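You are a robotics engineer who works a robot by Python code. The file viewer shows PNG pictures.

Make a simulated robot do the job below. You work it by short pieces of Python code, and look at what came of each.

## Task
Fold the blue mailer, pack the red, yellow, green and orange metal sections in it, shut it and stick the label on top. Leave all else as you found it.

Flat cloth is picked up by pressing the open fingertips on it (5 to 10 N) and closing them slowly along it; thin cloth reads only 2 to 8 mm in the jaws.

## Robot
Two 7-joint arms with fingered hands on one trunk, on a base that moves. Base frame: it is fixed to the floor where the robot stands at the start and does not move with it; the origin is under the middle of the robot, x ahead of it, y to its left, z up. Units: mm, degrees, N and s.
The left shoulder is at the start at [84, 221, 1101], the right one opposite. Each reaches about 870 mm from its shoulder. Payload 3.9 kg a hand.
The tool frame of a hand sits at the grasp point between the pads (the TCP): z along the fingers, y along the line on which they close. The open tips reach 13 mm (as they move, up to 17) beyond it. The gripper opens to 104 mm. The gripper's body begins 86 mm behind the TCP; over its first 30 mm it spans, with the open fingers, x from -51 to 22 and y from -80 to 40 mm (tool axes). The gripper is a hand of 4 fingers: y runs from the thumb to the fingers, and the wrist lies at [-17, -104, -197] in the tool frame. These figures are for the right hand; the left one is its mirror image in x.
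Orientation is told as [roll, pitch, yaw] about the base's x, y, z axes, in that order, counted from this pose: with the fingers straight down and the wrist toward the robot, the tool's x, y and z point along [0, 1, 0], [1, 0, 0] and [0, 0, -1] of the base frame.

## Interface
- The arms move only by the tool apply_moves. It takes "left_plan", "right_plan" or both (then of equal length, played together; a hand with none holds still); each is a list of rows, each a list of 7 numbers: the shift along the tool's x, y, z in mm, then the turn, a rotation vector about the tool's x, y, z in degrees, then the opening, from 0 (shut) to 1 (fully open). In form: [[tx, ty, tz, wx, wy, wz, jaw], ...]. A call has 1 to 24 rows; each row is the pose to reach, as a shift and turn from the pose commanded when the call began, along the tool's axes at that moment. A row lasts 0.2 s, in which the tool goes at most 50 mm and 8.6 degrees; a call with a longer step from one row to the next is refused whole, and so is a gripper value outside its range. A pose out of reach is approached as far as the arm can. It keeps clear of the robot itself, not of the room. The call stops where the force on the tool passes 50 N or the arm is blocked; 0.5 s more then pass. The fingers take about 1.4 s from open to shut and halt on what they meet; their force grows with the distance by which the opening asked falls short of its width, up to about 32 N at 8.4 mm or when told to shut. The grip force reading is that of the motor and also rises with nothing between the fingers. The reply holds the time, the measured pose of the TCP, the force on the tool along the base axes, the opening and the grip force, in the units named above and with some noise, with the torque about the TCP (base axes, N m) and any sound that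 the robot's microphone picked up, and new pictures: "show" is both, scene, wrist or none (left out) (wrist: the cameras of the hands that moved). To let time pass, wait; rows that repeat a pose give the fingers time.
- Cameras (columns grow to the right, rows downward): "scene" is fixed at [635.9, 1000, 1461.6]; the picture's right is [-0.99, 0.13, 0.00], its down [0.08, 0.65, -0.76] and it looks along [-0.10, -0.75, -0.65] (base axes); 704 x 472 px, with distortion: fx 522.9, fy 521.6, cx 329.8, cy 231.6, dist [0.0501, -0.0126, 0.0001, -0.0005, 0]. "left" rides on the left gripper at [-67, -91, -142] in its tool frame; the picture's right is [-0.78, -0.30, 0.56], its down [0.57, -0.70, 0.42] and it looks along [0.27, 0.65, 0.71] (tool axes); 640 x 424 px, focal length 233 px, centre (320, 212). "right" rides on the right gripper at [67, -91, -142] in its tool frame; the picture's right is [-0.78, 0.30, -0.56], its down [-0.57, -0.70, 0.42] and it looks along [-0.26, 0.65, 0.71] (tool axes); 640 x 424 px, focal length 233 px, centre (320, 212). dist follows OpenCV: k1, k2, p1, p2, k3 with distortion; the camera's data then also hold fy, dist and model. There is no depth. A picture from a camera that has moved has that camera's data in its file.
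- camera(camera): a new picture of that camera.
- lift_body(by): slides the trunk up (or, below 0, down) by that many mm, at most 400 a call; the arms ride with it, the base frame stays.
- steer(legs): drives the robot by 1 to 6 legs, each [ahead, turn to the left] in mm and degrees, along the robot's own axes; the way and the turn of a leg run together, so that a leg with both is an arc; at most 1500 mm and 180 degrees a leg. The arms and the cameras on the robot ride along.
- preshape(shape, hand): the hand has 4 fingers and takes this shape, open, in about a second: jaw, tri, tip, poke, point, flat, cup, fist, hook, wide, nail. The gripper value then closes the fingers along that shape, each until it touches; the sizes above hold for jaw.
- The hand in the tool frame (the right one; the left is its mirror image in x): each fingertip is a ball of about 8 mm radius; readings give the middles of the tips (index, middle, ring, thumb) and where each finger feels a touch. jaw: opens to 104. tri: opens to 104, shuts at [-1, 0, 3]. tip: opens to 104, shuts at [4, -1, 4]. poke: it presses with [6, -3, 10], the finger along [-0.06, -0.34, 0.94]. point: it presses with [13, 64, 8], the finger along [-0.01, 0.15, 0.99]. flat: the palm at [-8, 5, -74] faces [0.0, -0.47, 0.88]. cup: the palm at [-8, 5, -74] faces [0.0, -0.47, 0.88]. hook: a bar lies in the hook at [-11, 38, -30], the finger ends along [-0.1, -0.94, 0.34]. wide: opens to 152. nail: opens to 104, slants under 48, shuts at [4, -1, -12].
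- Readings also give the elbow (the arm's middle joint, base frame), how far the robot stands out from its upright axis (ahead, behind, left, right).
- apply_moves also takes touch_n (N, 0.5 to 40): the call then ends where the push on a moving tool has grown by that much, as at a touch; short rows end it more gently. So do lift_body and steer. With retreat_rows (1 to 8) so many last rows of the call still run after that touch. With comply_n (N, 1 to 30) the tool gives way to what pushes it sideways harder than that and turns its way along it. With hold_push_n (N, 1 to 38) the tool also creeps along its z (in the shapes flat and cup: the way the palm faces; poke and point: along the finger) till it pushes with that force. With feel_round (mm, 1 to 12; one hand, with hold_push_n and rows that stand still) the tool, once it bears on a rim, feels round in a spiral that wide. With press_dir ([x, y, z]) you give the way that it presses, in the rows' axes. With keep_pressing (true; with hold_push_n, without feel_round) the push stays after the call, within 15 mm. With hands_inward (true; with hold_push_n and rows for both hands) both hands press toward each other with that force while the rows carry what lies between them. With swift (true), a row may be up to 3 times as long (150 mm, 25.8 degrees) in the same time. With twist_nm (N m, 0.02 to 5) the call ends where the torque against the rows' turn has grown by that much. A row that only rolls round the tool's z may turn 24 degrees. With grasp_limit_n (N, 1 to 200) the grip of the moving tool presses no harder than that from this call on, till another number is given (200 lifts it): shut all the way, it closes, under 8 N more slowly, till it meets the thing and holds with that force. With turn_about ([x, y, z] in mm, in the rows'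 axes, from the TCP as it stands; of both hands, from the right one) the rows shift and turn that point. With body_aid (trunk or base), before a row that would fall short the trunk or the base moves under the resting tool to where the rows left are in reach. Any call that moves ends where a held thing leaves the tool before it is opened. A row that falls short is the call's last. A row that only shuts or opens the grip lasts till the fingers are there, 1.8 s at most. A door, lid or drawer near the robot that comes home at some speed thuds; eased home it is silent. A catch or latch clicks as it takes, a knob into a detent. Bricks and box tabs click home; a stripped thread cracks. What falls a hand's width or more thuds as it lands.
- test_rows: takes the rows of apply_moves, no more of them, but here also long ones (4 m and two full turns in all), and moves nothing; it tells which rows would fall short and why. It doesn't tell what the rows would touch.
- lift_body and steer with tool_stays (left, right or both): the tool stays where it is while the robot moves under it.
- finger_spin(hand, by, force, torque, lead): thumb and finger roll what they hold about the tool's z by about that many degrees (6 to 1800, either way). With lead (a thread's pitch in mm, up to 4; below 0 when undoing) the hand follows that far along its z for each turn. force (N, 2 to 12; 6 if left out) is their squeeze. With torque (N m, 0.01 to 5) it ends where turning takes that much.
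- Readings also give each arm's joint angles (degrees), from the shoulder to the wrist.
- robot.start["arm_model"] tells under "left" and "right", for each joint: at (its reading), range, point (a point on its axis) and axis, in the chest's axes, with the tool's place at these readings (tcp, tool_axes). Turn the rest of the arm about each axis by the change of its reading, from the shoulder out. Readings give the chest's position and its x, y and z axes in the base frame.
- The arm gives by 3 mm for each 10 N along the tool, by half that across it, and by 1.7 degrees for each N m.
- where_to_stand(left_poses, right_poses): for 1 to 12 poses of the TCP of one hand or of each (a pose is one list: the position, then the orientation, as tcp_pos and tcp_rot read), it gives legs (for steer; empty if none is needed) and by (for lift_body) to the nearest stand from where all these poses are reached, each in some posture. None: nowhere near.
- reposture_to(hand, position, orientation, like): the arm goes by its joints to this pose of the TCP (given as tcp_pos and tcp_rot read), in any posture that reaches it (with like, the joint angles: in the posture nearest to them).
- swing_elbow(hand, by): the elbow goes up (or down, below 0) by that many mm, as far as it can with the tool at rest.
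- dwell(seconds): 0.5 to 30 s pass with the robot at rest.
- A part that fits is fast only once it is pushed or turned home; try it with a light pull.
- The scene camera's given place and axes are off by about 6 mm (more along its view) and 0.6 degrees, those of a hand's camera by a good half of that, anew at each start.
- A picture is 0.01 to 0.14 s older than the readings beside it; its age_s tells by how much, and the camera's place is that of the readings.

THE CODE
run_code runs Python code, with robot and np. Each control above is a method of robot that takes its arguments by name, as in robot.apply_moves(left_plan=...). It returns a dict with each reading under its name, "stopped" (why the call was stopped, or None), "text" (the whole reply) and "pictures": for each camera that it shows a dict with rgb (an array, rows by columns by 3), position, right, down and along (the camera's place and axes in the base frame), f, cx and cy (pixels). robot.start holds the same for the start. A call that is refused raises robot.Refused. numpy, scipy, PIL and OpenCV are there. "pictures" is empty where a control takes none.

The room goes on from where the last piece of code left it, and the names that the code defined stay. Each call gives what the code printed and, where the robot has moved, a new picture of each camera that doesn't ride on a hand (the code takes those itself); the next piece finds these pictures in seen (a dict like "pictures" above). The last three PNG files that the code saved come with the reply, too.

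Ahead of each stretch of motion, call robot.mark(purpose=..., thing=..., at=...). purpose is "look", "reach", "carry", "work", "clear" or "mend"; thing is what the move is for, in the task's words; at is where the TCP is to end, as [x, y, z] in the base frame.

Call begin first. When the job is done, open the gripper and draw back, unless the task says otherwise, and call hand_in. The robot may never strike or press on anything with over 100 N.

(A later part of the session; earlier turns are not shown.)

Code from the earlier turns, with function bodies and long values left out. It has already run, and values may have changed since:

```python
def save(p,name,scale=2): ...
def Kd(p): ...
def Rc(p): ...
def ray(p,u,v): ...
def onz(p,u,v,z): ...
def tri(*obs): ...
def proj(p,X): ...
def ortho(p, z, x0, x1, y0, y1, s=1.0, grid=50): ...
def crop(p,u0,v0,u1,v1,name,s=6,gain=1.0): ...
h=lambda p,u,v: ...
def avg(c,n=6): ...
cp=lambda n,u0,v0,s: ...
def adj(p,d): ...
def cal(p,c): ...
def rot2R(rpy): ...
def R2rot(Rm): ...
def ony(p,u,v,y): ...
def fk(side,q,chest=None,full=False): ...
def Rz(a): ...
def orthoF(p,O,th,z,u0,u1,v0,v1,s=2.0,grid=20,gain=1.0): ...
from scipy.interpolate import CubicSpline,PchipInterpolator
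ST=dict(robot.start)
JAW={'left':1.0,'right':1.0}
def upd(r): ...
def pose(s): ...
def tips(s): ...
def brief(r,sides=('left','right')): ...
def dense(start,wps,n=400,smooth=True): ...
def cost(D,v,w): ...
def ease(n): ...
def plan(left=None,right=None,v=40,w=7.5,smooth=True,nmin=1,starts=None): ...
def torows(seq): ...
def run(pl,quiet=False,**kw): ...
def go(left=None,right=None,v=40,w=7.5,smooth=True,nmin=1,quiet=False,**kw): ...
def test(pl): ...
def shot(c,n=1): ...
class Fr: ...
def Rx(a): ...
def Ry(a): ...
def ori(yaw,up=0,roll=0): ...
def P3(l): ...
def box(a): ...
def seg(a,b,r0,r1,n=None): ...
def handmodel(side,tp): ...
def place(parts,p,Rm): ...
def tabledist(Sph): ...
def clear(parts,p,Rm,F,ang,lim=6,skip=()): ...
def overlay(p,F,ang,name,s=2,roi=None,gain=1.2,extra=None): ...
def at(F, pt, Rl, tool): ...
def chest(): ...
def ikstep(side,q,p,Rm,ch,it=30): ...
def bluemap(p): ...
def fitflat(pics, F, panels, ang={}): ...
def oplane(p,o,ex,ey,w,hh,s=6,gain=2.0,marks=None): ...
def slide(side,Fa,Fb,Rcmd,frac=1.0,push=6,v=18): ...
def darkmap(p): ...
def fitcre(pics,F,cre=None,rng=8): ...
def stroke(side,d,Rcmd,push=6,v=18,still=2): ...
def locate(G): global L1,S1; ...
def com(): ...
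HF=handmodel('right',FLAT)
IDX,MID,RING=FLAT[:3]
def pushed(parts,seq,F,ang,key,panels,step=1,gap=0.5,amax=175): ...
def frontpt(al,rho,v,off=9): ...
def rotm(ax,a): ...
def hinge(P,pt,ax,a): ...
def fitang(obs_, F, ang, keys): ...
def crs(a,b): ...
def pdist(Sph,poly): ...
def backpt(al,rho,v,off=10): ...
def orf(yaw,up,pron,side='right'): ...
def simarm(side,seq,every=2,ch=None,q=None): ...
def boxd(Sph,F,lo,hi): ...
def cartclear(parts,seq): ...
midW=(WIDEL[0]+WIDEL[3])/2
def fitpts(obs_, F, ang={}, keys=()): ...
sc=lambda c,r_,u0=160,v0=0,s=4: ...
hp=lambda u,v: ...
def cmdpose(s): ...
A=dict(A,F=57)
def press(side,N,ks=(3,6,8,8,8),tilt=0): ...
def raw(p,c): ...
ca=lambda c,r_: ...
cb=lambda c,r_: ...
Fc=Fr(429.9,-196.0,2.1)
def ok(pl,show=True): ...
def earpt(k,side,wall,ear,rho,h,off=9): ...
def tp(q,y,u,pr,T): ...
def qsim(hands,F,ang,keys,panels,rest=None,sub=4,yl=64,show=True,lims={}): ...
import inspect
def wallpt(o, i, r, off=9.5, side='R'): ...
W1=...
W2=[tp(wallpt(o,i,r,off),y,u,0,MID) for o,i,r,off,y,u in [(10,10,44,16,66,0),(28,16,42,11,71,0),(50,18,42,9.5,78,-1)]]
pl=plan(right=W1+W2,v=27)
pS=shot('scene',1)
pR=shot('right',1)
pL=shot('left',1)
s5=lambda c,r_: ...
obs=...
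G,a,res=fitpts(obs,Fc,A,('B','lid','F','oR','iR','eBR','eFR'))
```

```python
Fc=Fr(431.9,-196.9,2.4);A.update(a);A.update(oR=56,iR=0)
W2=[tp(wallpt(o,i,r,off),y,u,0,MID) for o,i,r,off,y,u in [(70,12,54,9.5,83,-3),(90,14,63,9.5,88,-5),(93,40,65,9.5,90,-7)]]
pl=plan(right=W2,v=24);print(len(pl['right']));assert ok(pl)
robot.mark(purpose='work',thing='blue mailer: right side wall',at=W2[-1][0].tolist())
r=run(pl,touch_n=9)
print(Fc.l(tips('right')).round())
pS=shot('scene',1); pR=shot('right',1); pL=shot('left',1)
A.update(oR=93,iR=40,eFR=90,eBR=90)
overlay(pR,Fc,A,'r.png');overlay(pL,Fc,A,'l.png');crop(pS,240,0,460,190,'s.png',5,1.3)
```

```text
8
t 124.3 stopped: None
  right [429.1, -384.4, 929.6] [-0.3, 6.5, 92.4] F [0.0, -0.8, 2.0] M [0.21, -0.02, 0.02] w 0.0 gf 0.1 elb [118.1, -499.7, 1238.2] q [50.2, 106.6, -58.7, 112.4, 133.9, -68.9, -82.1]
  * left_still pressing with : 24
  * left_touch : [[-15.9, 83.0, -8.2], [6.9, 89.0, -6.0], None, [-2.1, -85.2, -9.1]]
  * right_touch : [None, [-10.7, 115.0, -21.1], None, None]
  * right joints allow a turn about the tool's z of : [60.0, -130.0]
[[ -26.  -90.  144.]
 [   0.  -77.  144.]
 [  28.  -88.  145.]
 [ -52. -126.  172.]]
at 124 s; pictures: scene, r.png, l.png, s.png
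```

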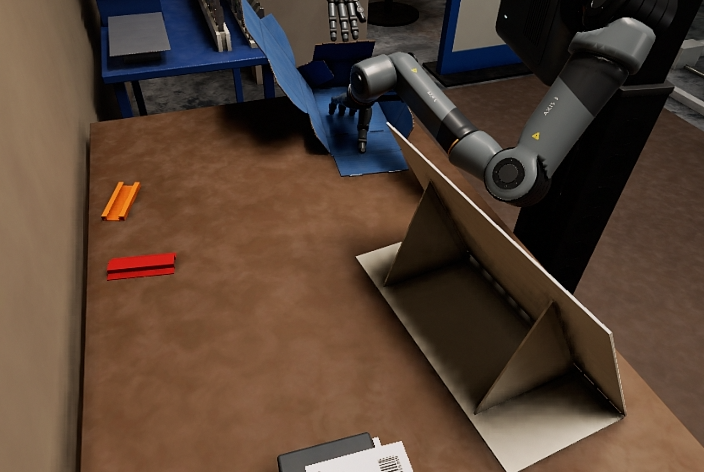

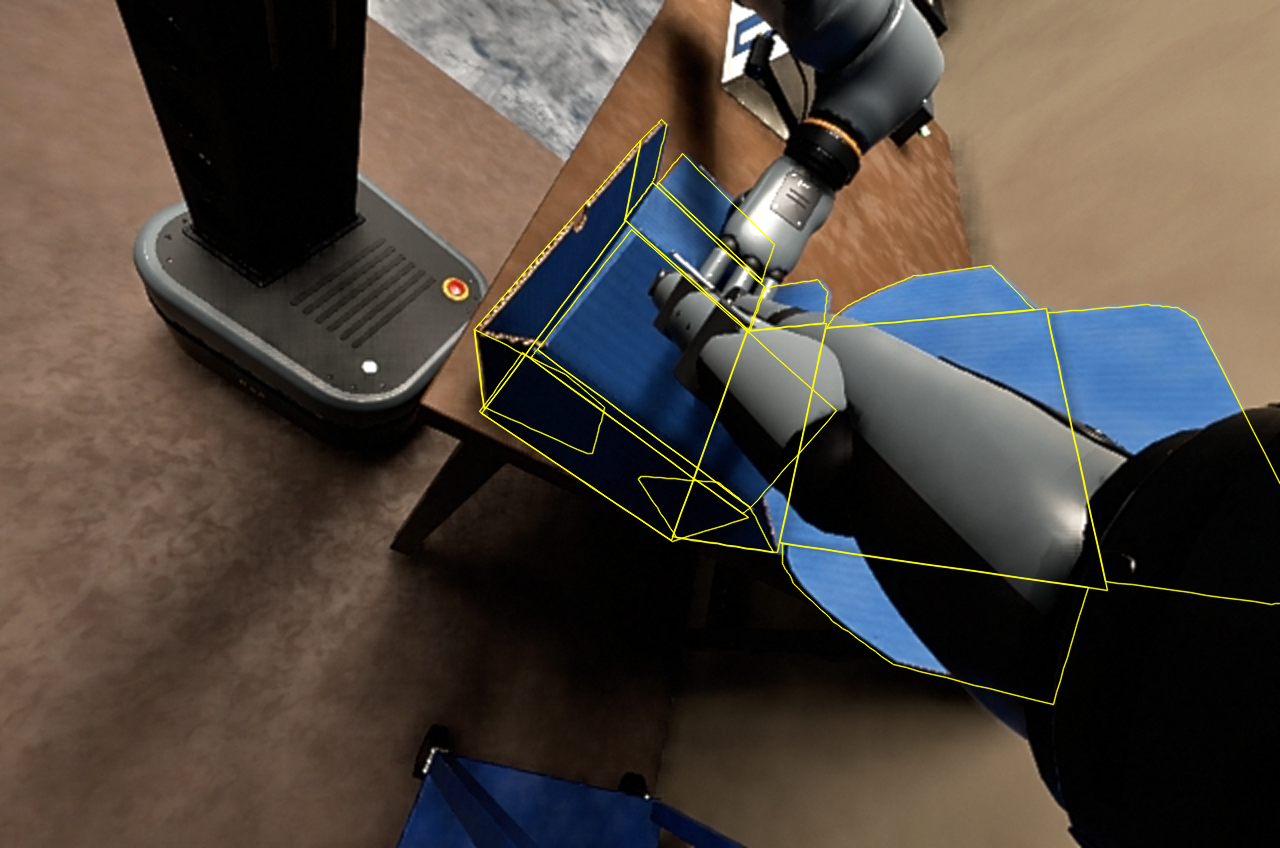

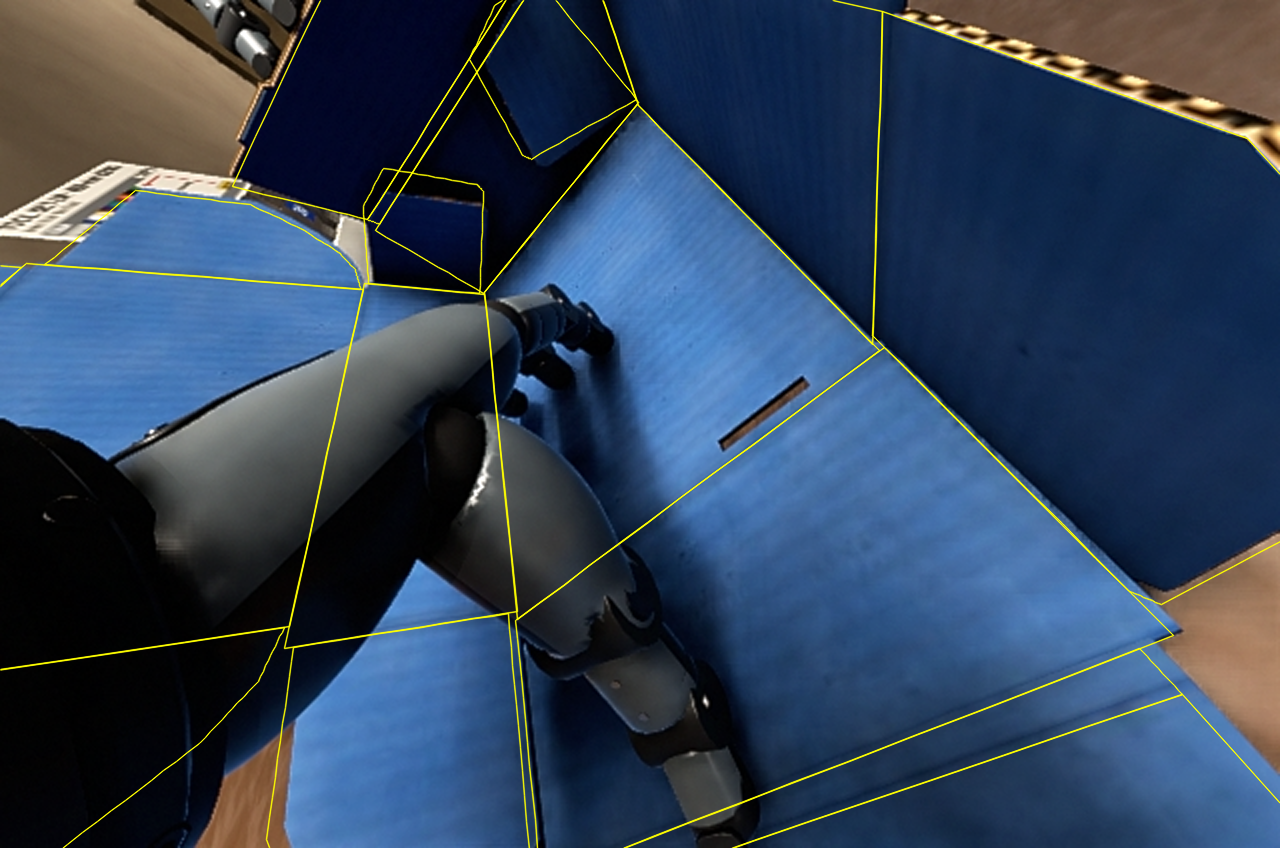

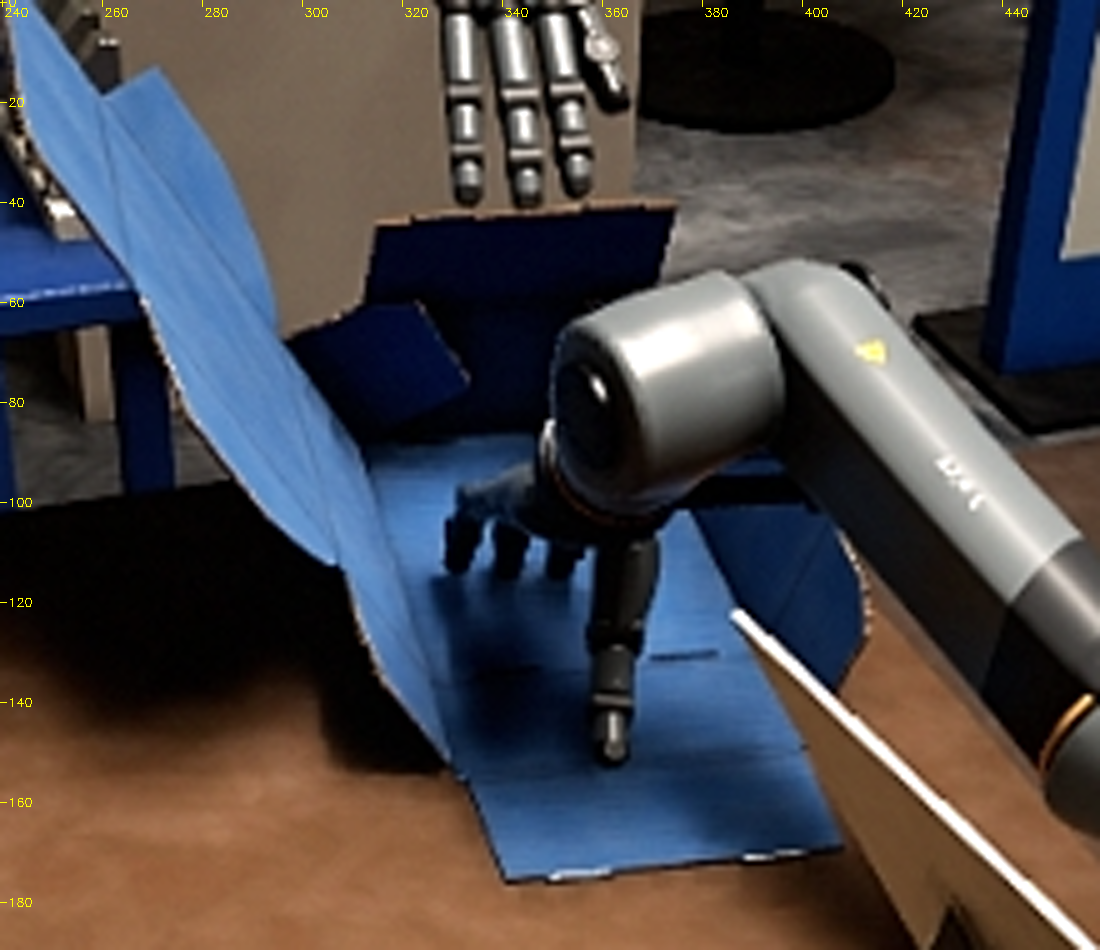

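```python
W2=[tp(wallpt(o,i,r,off),y,u,0,MID) for o,i,r,off,y,u in [(93,65,63,9,90,-10),(91,92,60,7,90,-14)]]
pl=plan(right=W2,v=20);print(len(pl['right']));assert ok(pl)
robot.mark(purpose='work',thing='blue mailer: right side wall',at=W2[-1][0].tolist())
r=run(pl,touch_n=9)
print(Fc.l(tips('right')).round())
pS=shot('scene',1); pR=shot('right',1); pL=shot('left',1)
A.update(oR=91,iR=88,eFR=95,eBR=100)
overlay(pR,Fc,A,'r.png');overlay(pL,Fc,A,'l.png',gain=2);crop(pS,240,0,460,190,'s.png',5,1.6)
```

```text
4
t 127.0 stopped: stopped in row 3 (right hand): the force on the tool changed by as much as was asked; the commanded pose now lies on the row's line, as far along as the tool got
  right [428.2, -359.4, 902.2] [-0.9, 11.6, 92.4] F [-0.5, 2.8, 5.5] M [0.69, -0.04, 0.03] w 0.0 gf 0.0 elb [126.5, -497.5, 1231.8] q [48.6, 104.4, -59.3, 119.2, 123.7, -62.8, -73.9]
  * left_still pressing with : 24
  * left_touch : [[-16.2, 81.7, -8.9], [7.0, 88.9, -5.8], None, [-0.7, -85.6, -9.0]]
  * right_touch : [None, [-11.0, 105.9, -11.3], None, None]
  * right joints allow a turn about the tool's z of : [50.0, -140.0]
  * stopped in row 3 (right hand) : the force on the tool changed by as much as was asked; the commanded pose now lies on the row's line, as far along as the tool got
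[[-26. -65. 108.]
 [  0. -57. 100.]
 [ 28. -62. 109.]
 [-52. -98. 138.]]
at 127 s; pictures: scene, r.png, l.png, s.png
```

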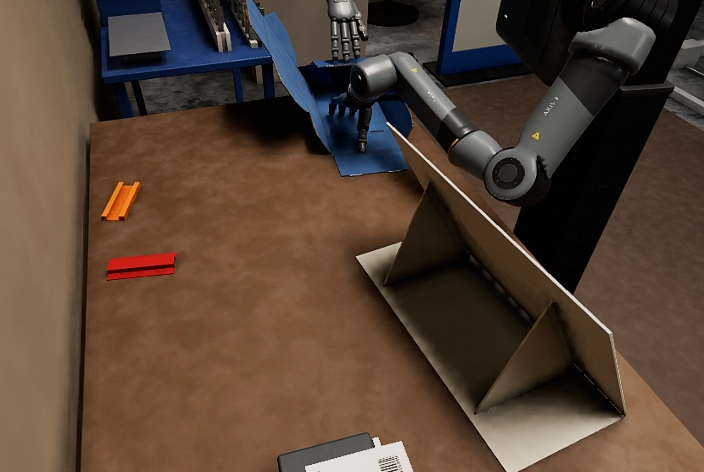

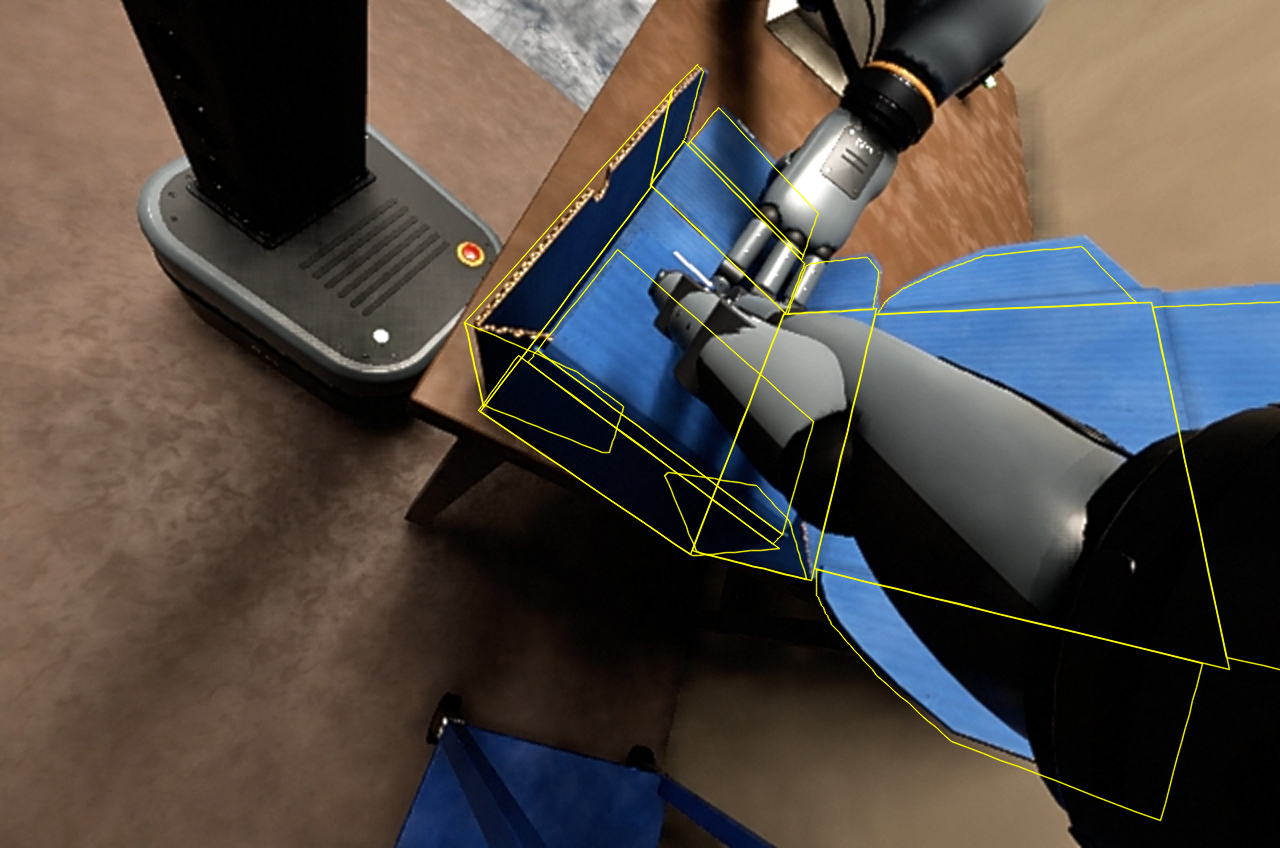

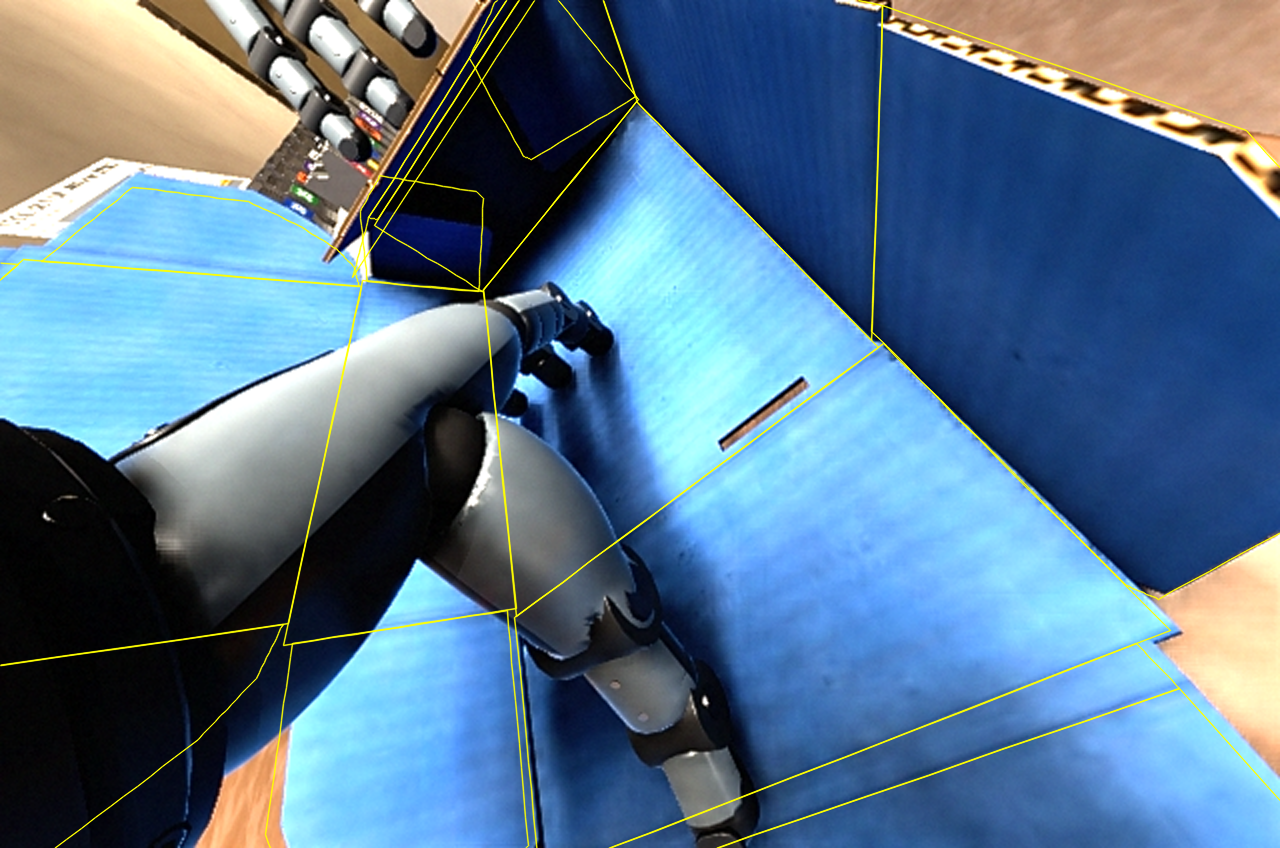

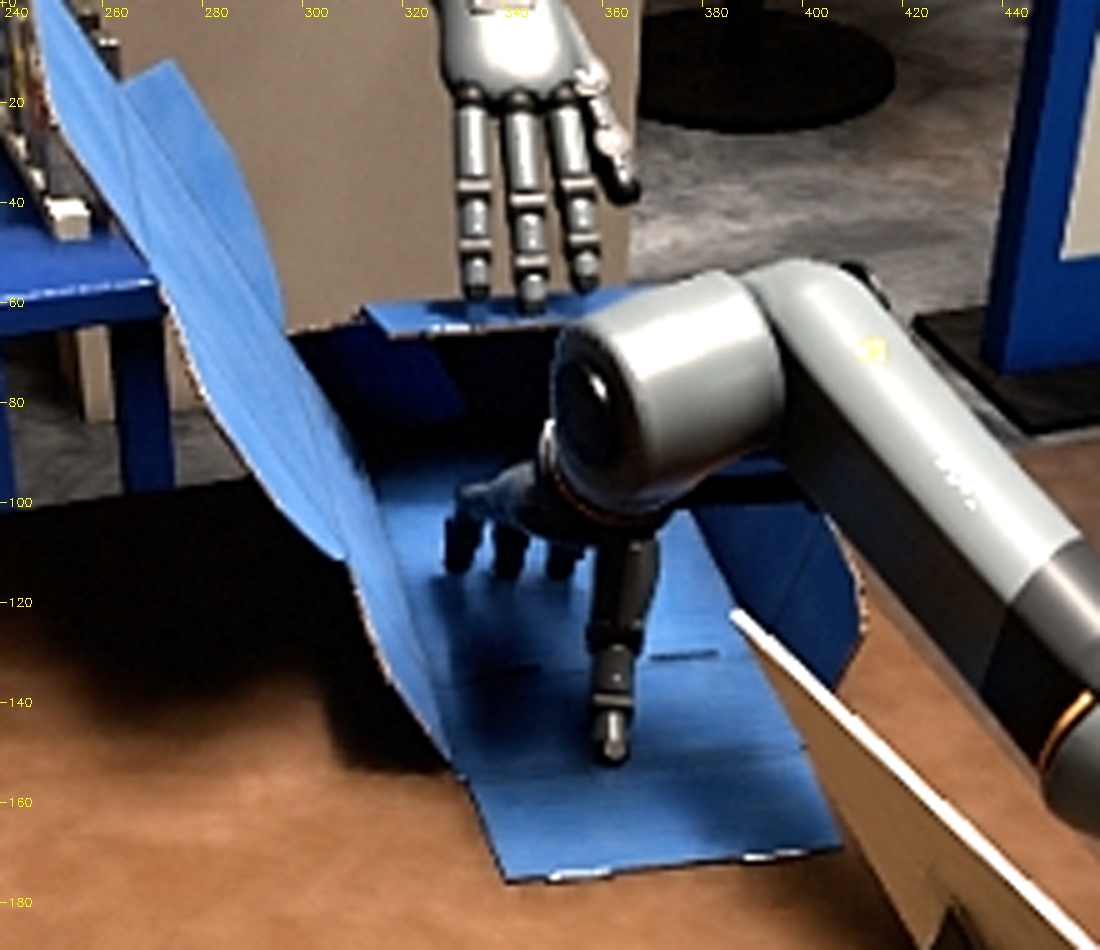

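```python
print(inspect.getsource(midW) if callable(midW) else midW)
robot.mark(purpose='work',thing='blue mailer: right side wall',at=ST['right_tcp_pos'])
r=upd(robot.preshape(shape='wide',hand='right'));JAW['right']=1.0;brief(r,['right'])
print(ST['right_fingertips']);print(Fc.l(tips('right')).round(1))
pS=shot('scene',1); pR=shot('right',1); pL=shot('left',1)
A.update(oR=91,iR=78,eFR=100,eBR=112,F=71,B=62)
overlay(pR,Fc,A,'r.png');overlay(pL,Fc,A,'l.png',gain=2);crop(pS,240,0,460,190,'s.png',5,1.6)
```

```text
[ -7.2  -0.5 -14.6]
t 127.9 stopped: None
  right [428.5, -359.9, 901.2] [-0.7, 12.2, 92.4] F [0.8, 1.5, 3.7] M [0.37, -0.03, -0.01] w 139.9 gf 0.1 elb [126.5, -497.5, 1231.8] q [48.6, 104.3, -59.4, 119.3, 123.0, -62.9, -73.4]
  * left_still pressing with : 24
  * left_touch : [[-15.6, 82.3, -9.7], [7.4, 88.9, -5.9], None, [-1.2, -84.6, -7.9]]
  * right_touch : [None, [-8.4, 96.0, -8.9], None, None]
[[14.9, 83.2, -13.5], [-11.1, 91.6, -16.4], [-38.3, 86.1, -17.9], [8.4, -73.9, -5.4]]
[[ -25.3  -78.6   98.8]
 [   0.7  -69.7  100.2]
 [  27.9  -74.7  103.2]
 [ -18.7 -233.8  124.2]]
at 128 s; pictures: scene, r.png, l.png, s.png
```

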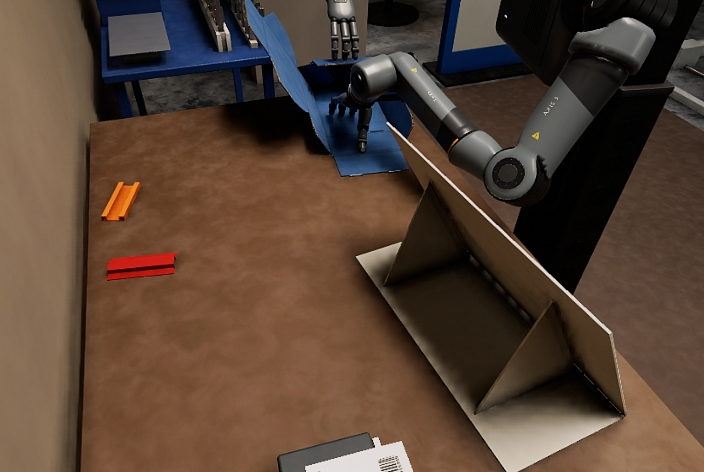

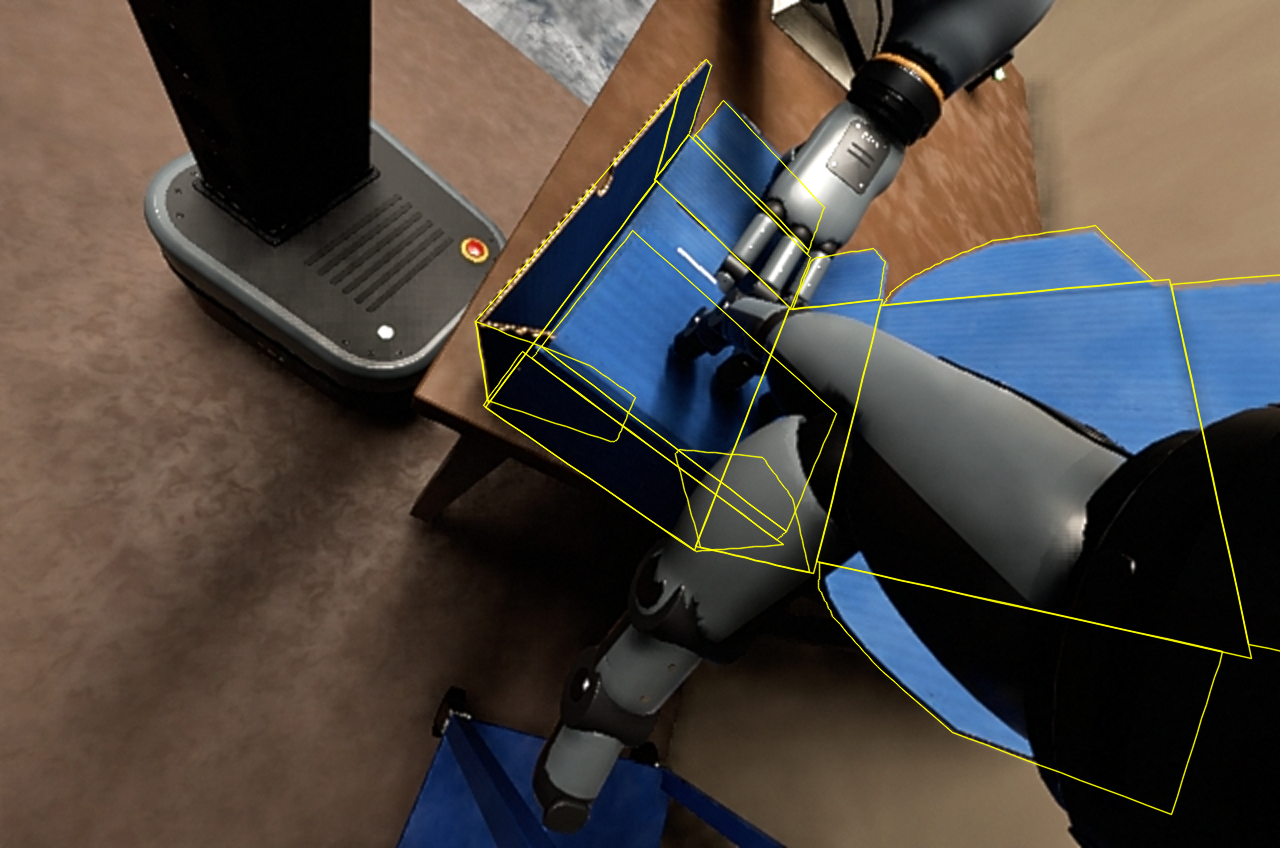

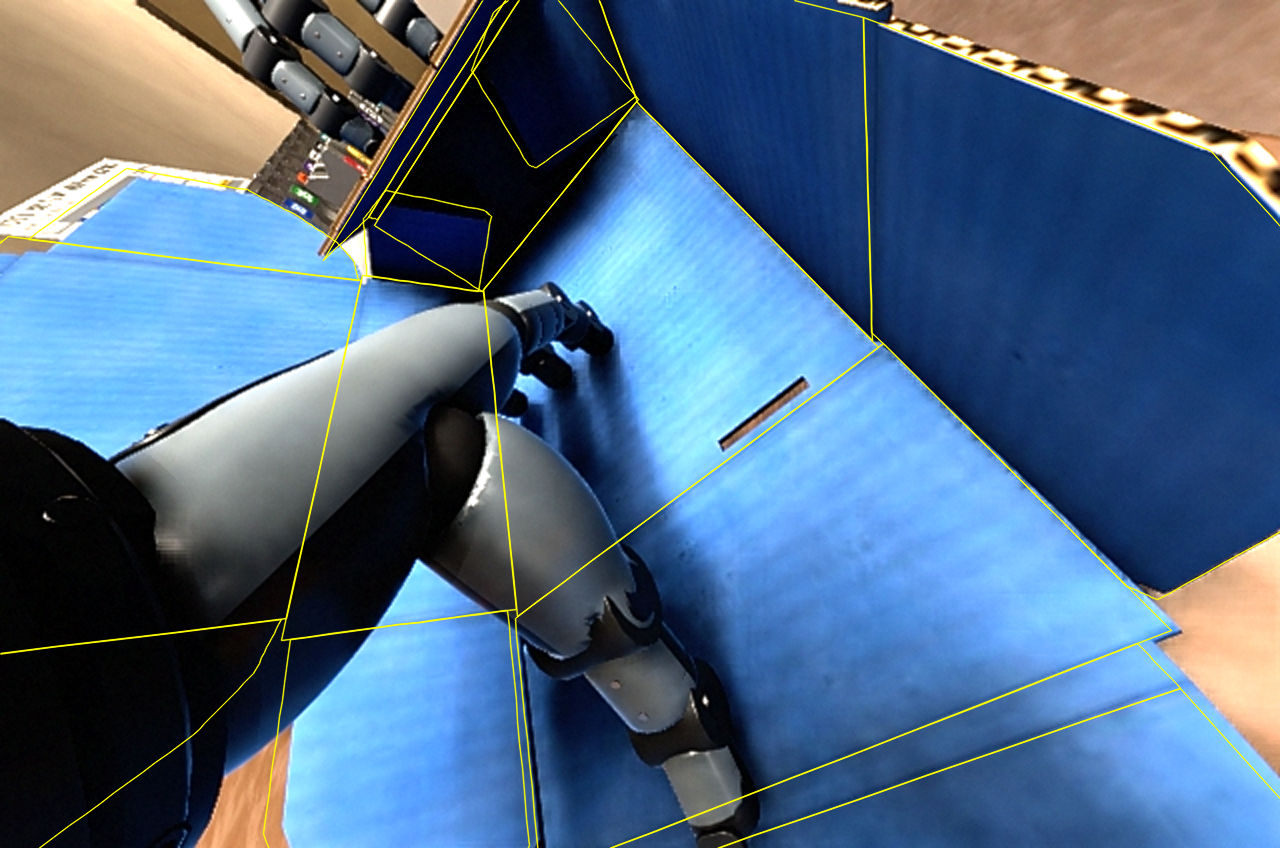

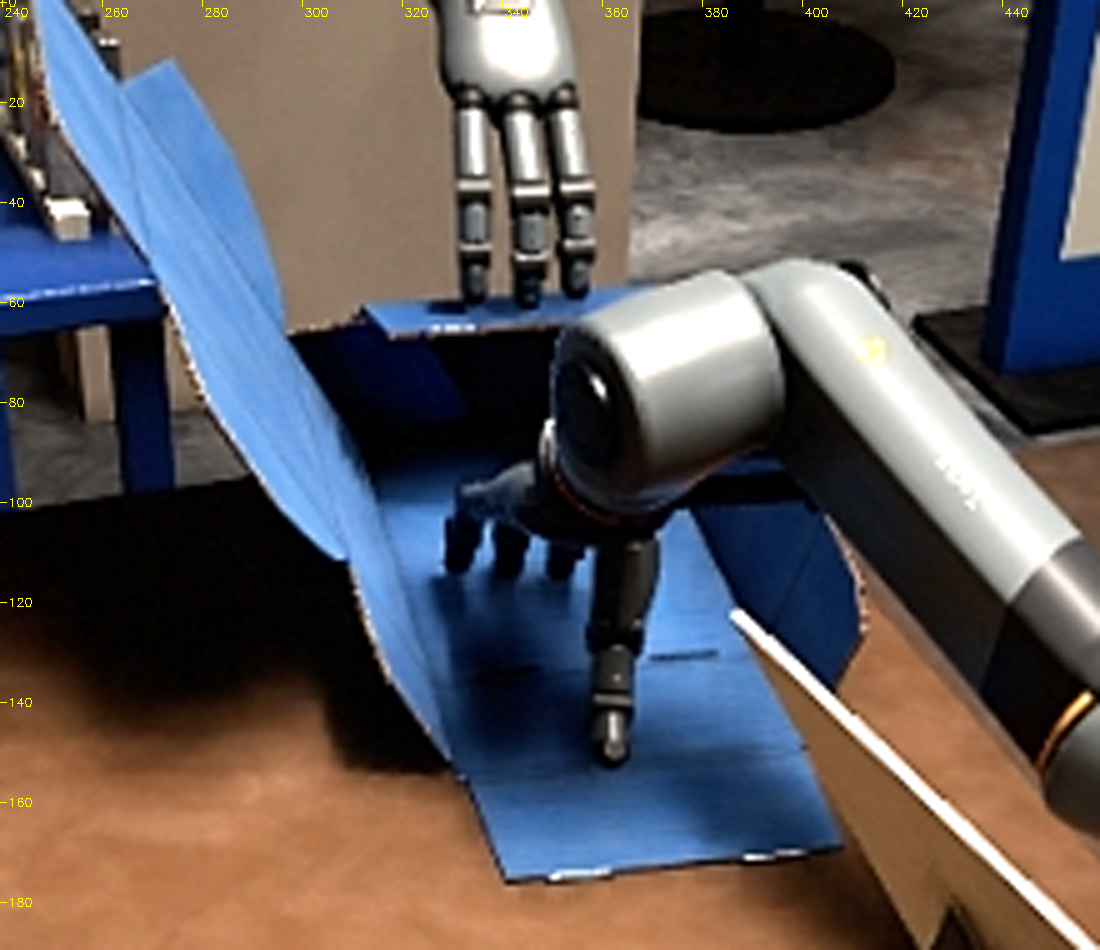

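```python
def wtips(j,side='right',full=152):
    g=j*full/152
    y=8+76*g;z=float(PchipInterpolator([8,34,60,84],[4,9,4,-13])(y))
    T=np.array([[np.interp(y,[8,60,84],[7,12,14.8]),y-.7,z-1.2],[-11.3,y,z],[np.interp(y,[8,60,84],[-30,-35,-37]),y,z-3.5+2*(y>70)*(y-70)/14],[0,-9-75*g,z-1.8]])
    if side=='left': T[:,0]*=-1
    return T
def wp(q,y,u,roll,j,k=1,side='right',F=None): return (*at(F or Fc,q,ori(y,u,roll),wtips(j,side)[k]),j)
def lin(a,b,n): return [tuple(np.array(x,float)*(1-f)+np.array(y,float)*f for x,y in zip(a,b)) for f in np.arange(1,n+1)/n]
print(Fc.l(pose('right')[0]+pose('right')[1]@wtips(1)[1]))
W=[wp(*a) for a in lin(((0.7,-77,100.5),90,-12,0,1.0),((0,-73,104),88,29,0,.41),8)]
pl=plan(right=W,v=20,w=5.5);print(len(pl['right']),ok(pl))
simarm('right',pl['right'],3)
for p,Rm,j in pl['right'][::2]: print(round(j,2),Fc.l(wtips(j)@Rm.T+p).round().tolist())
print(clear(handmodel('right',wtips(.41)),*W[-1][:2],Fc,dict(A,iR=74),12))
```

```text
[  0.9 -77.8  98.5]
11 True
0 [ 428. -360.  901.] q [ 49. 104. -59. 119. 123. -64. -73.] e 0 elb [ 122. -497. 1232.] wr [ 445. -420. 1116.]
3 [ 427. -346.  898.] q [ 48. 103. -59. 114. 136. -64. -82.] e 0 elb [ 125. -498. 1227.] wr [ 447. -444. 1098.]
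6 [ 425. -327.  892.] q [ 44. 101. -60. 105. 153. -66. -96.] e 0 elb [ 132. -500. 1214.] wr [ 445. -474. 1059.]
9 [ 424. -310.  890.] q [  36.   96.  -55.   98.  164.  -72. -105.] e 5 elb [ 139. -502. 1190.] wr [ 443. -494. 1018.]
10 [ 424. -308.  890.] q [  31.   95.  -49.   97.  164.  -73. -105.] e 5 elb [ 137. -503. 1180.] wr [ 442. -496. 1012.]
1.0 [[-25.0, -78.0, 99.0], [1.0, -78.0, 98.0], [27.0, -77.0, 100.0], [-10.0, -242.0, 136.0]]
0.92 [[-25.0, -77.0, 102.0], [1.0, -76.0, 101.0], [26.0, -76.0, 103.0], [-11.0, -232.0, 121.0]]
0.78 [[-24.0, -76.0, 103.0], [0.0, -76.0, 102.0], [25.0, -76.0, 105.0], [-13.0, -210.0, 96.0]]
0.63 [[-23.0, -75.0, 104.0], [0.0, -75.0, 103.0], [24.0, -76.0, 106.0], [-13.0, -184.0, 78.0]]
0.49 [[-22.0, -74.0, 104.0], [0.0, -74.0, 104.0], [22.0, -76.0, 107.0], [-14.0, -157.0, 69.0]]
0.41 [[-21.0, -73.0, 105.0], [-0.0, -73.0, 104.0], [22.0, -75.0, 107.0], [-14.0, -142.0, 67.0]]
index-iR:1 middle-iR:-0 ring-iR:4 thumb-oR:11
at 128 s; pictures: scene
```

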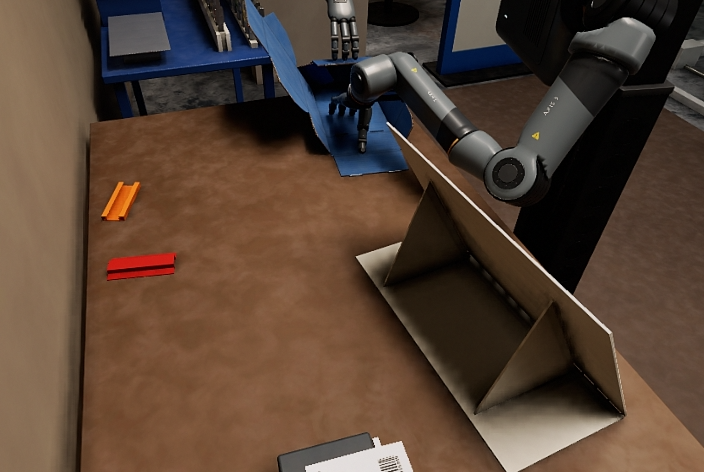

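```python
W=[wp(*a) for a in lin(((0.9,-77.5,99),90,-12,0,1.0),((0,-73,104),88,27,0,.41),8)]
pl=plan(right=W,v=20,w=5.5);assert ok(pl)
robot.mark(purpose='work',thing='blue mailer: right side wall',at=W[-1][0].tolist())
r=run(pl)
print(ST['right_fingertips'],wtips(.41).round(1).tolist());print(Fc.l(tips('right')).round(1))
pS=shot('scene',1); pR=shot('right',1); pL=shot('left',1)
A.update(oR=91,iR=75)
overlay(pR,Fc,A,'r.png',gain=1.8);overlay(pL,Fc,A,'l.png',gain=2);crop(pS,240,0,460,190,'s.png',5,1.6)
```

```text
t 130.6 stopped: None
  right [421.9, -312.2, 890.0] [0.3, -26.5, 90.3] F [-1.1, -2.3, 0.9] M [0.04, -0.01, 0.0] w 61.8 gf 0.0 elb [142.9, -502.0, 1195.0] q [38.8, 96.7, -58.4, 98.4, 164.6, -70.6, -105.1]
  * left_still pressing with : 24
  * left_touch : [[-16.0, 81.8, -9.1], [7.5, 88.2, -5.7], None, [-0.9, -85.3, -9.3]]
  * right_touch : [None, [-7.5, 36.9, 12.4], None, None]
  * right joints allow a turn about the tool's z of : [60.0, -120.0]
[[10.1, 40.1, 3.6], [-10.8, 37.9, 4.5], [-32.5, 39.7, 0.2], [0.3, -38.3, 2.7]] [[10.0, 38.5, 7.5], [-11.3, 39.2, 8.7], [-33.0, 39.2, 5.2], [0.0, -39.8, 6.9]]
[[ -23.6  -77.   106.9]
 [  -2.7  -79.2  105. ]
 [  19.   -80.3  109.6]
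 [ -16.3 -147.8   72.7]]
at 131 s; pictures: scene, r.png, l.png, s.png
```

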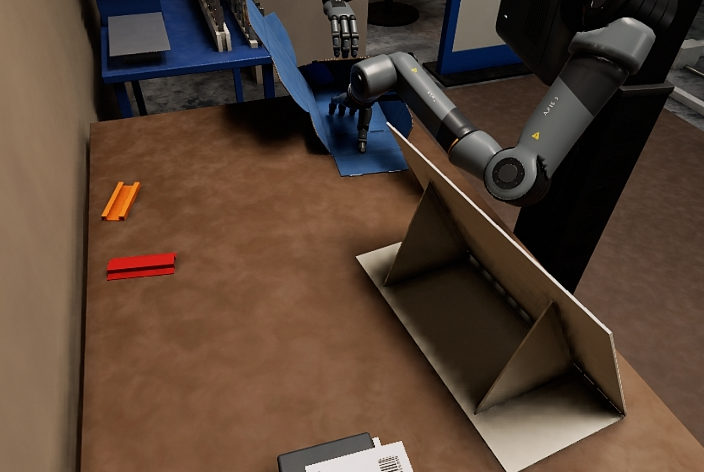

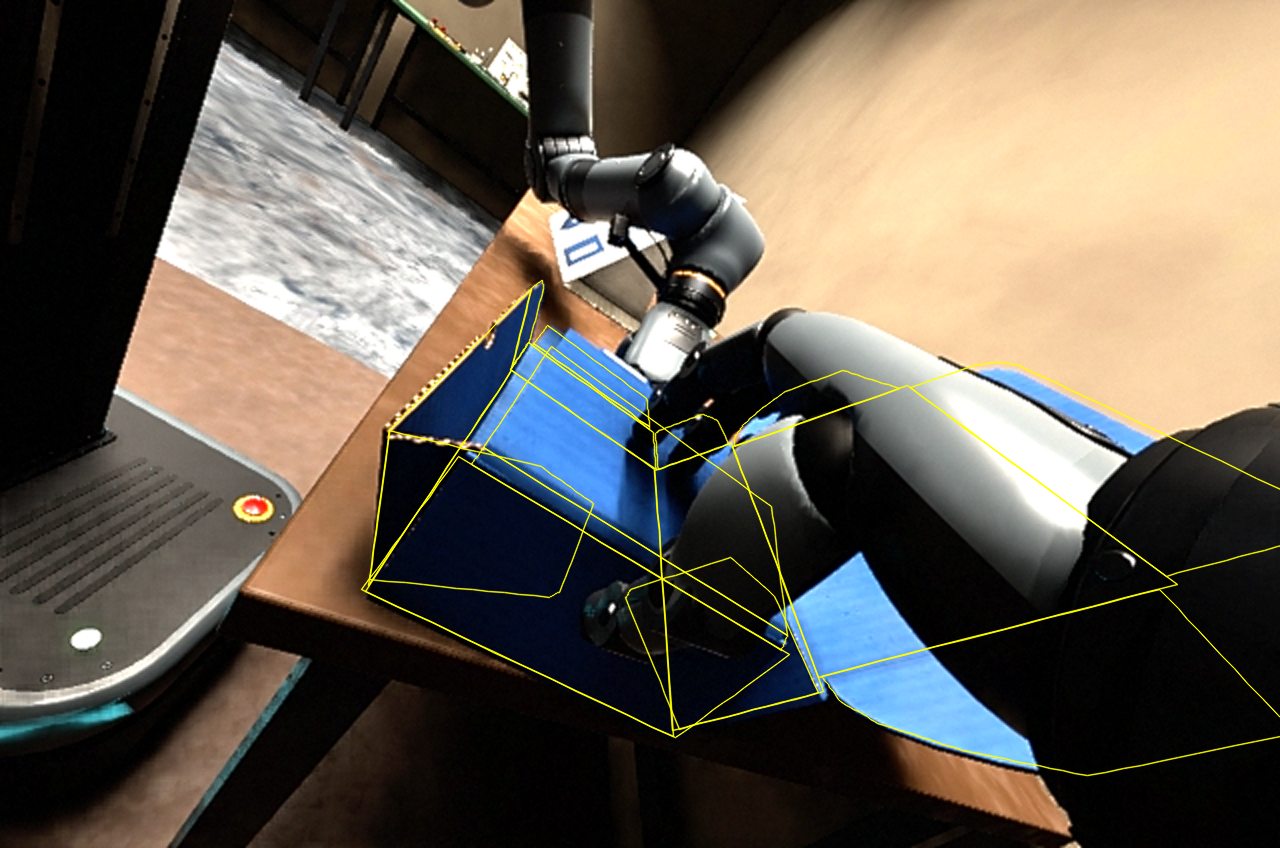

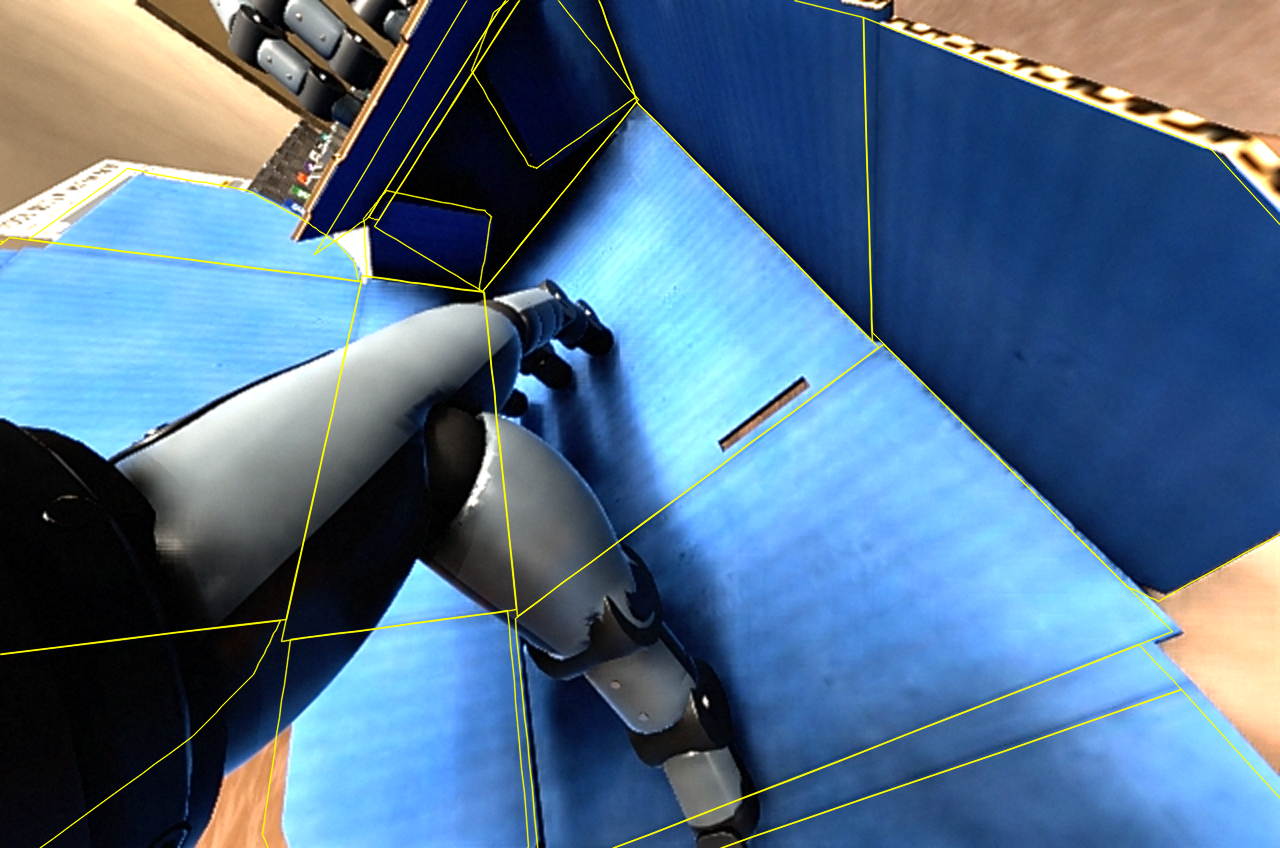

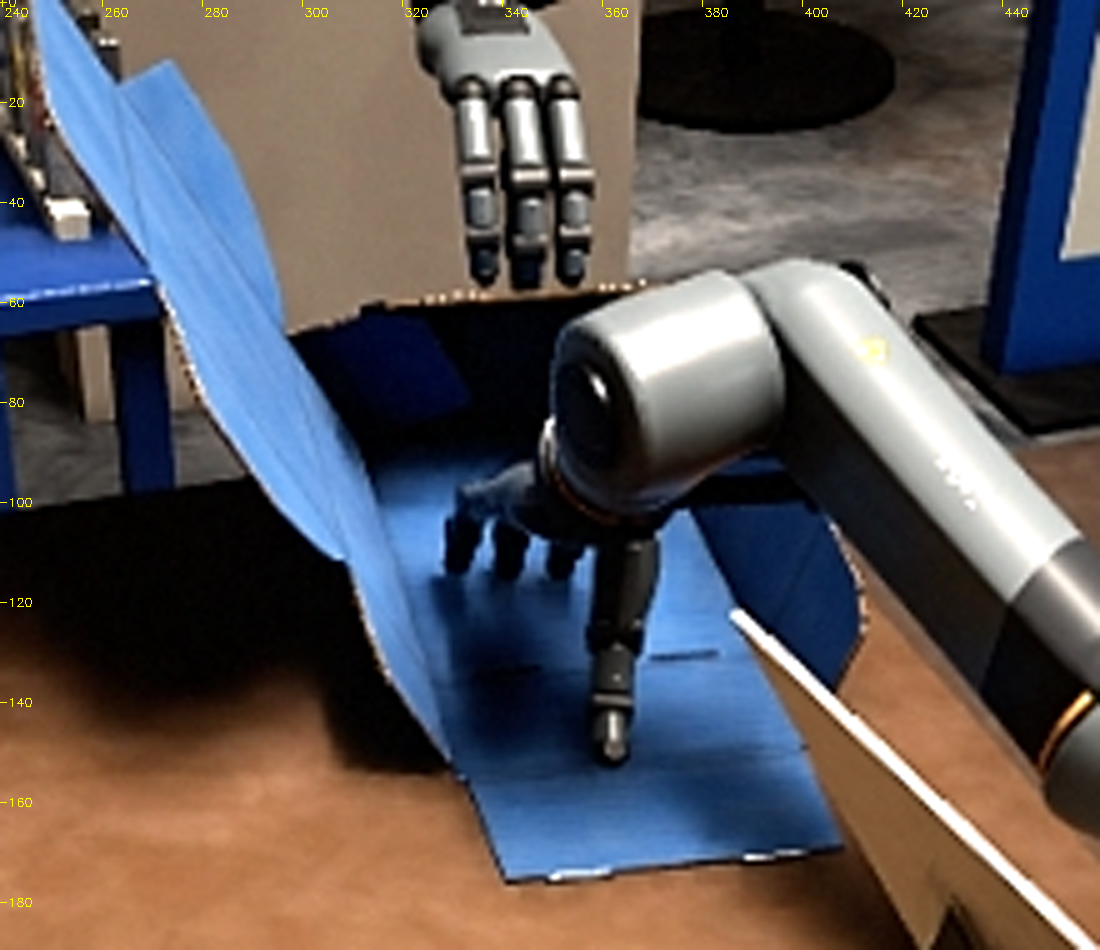

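```python
pR=shot('right',6)
crop(pR,180,190,290,310,'r.png',9,2.2)
pL=shot('left',6)
crop(pL,130,0,340,160,'l.png',6,4)
```

```text
at 131 s; pictures: r.png, l.png
```

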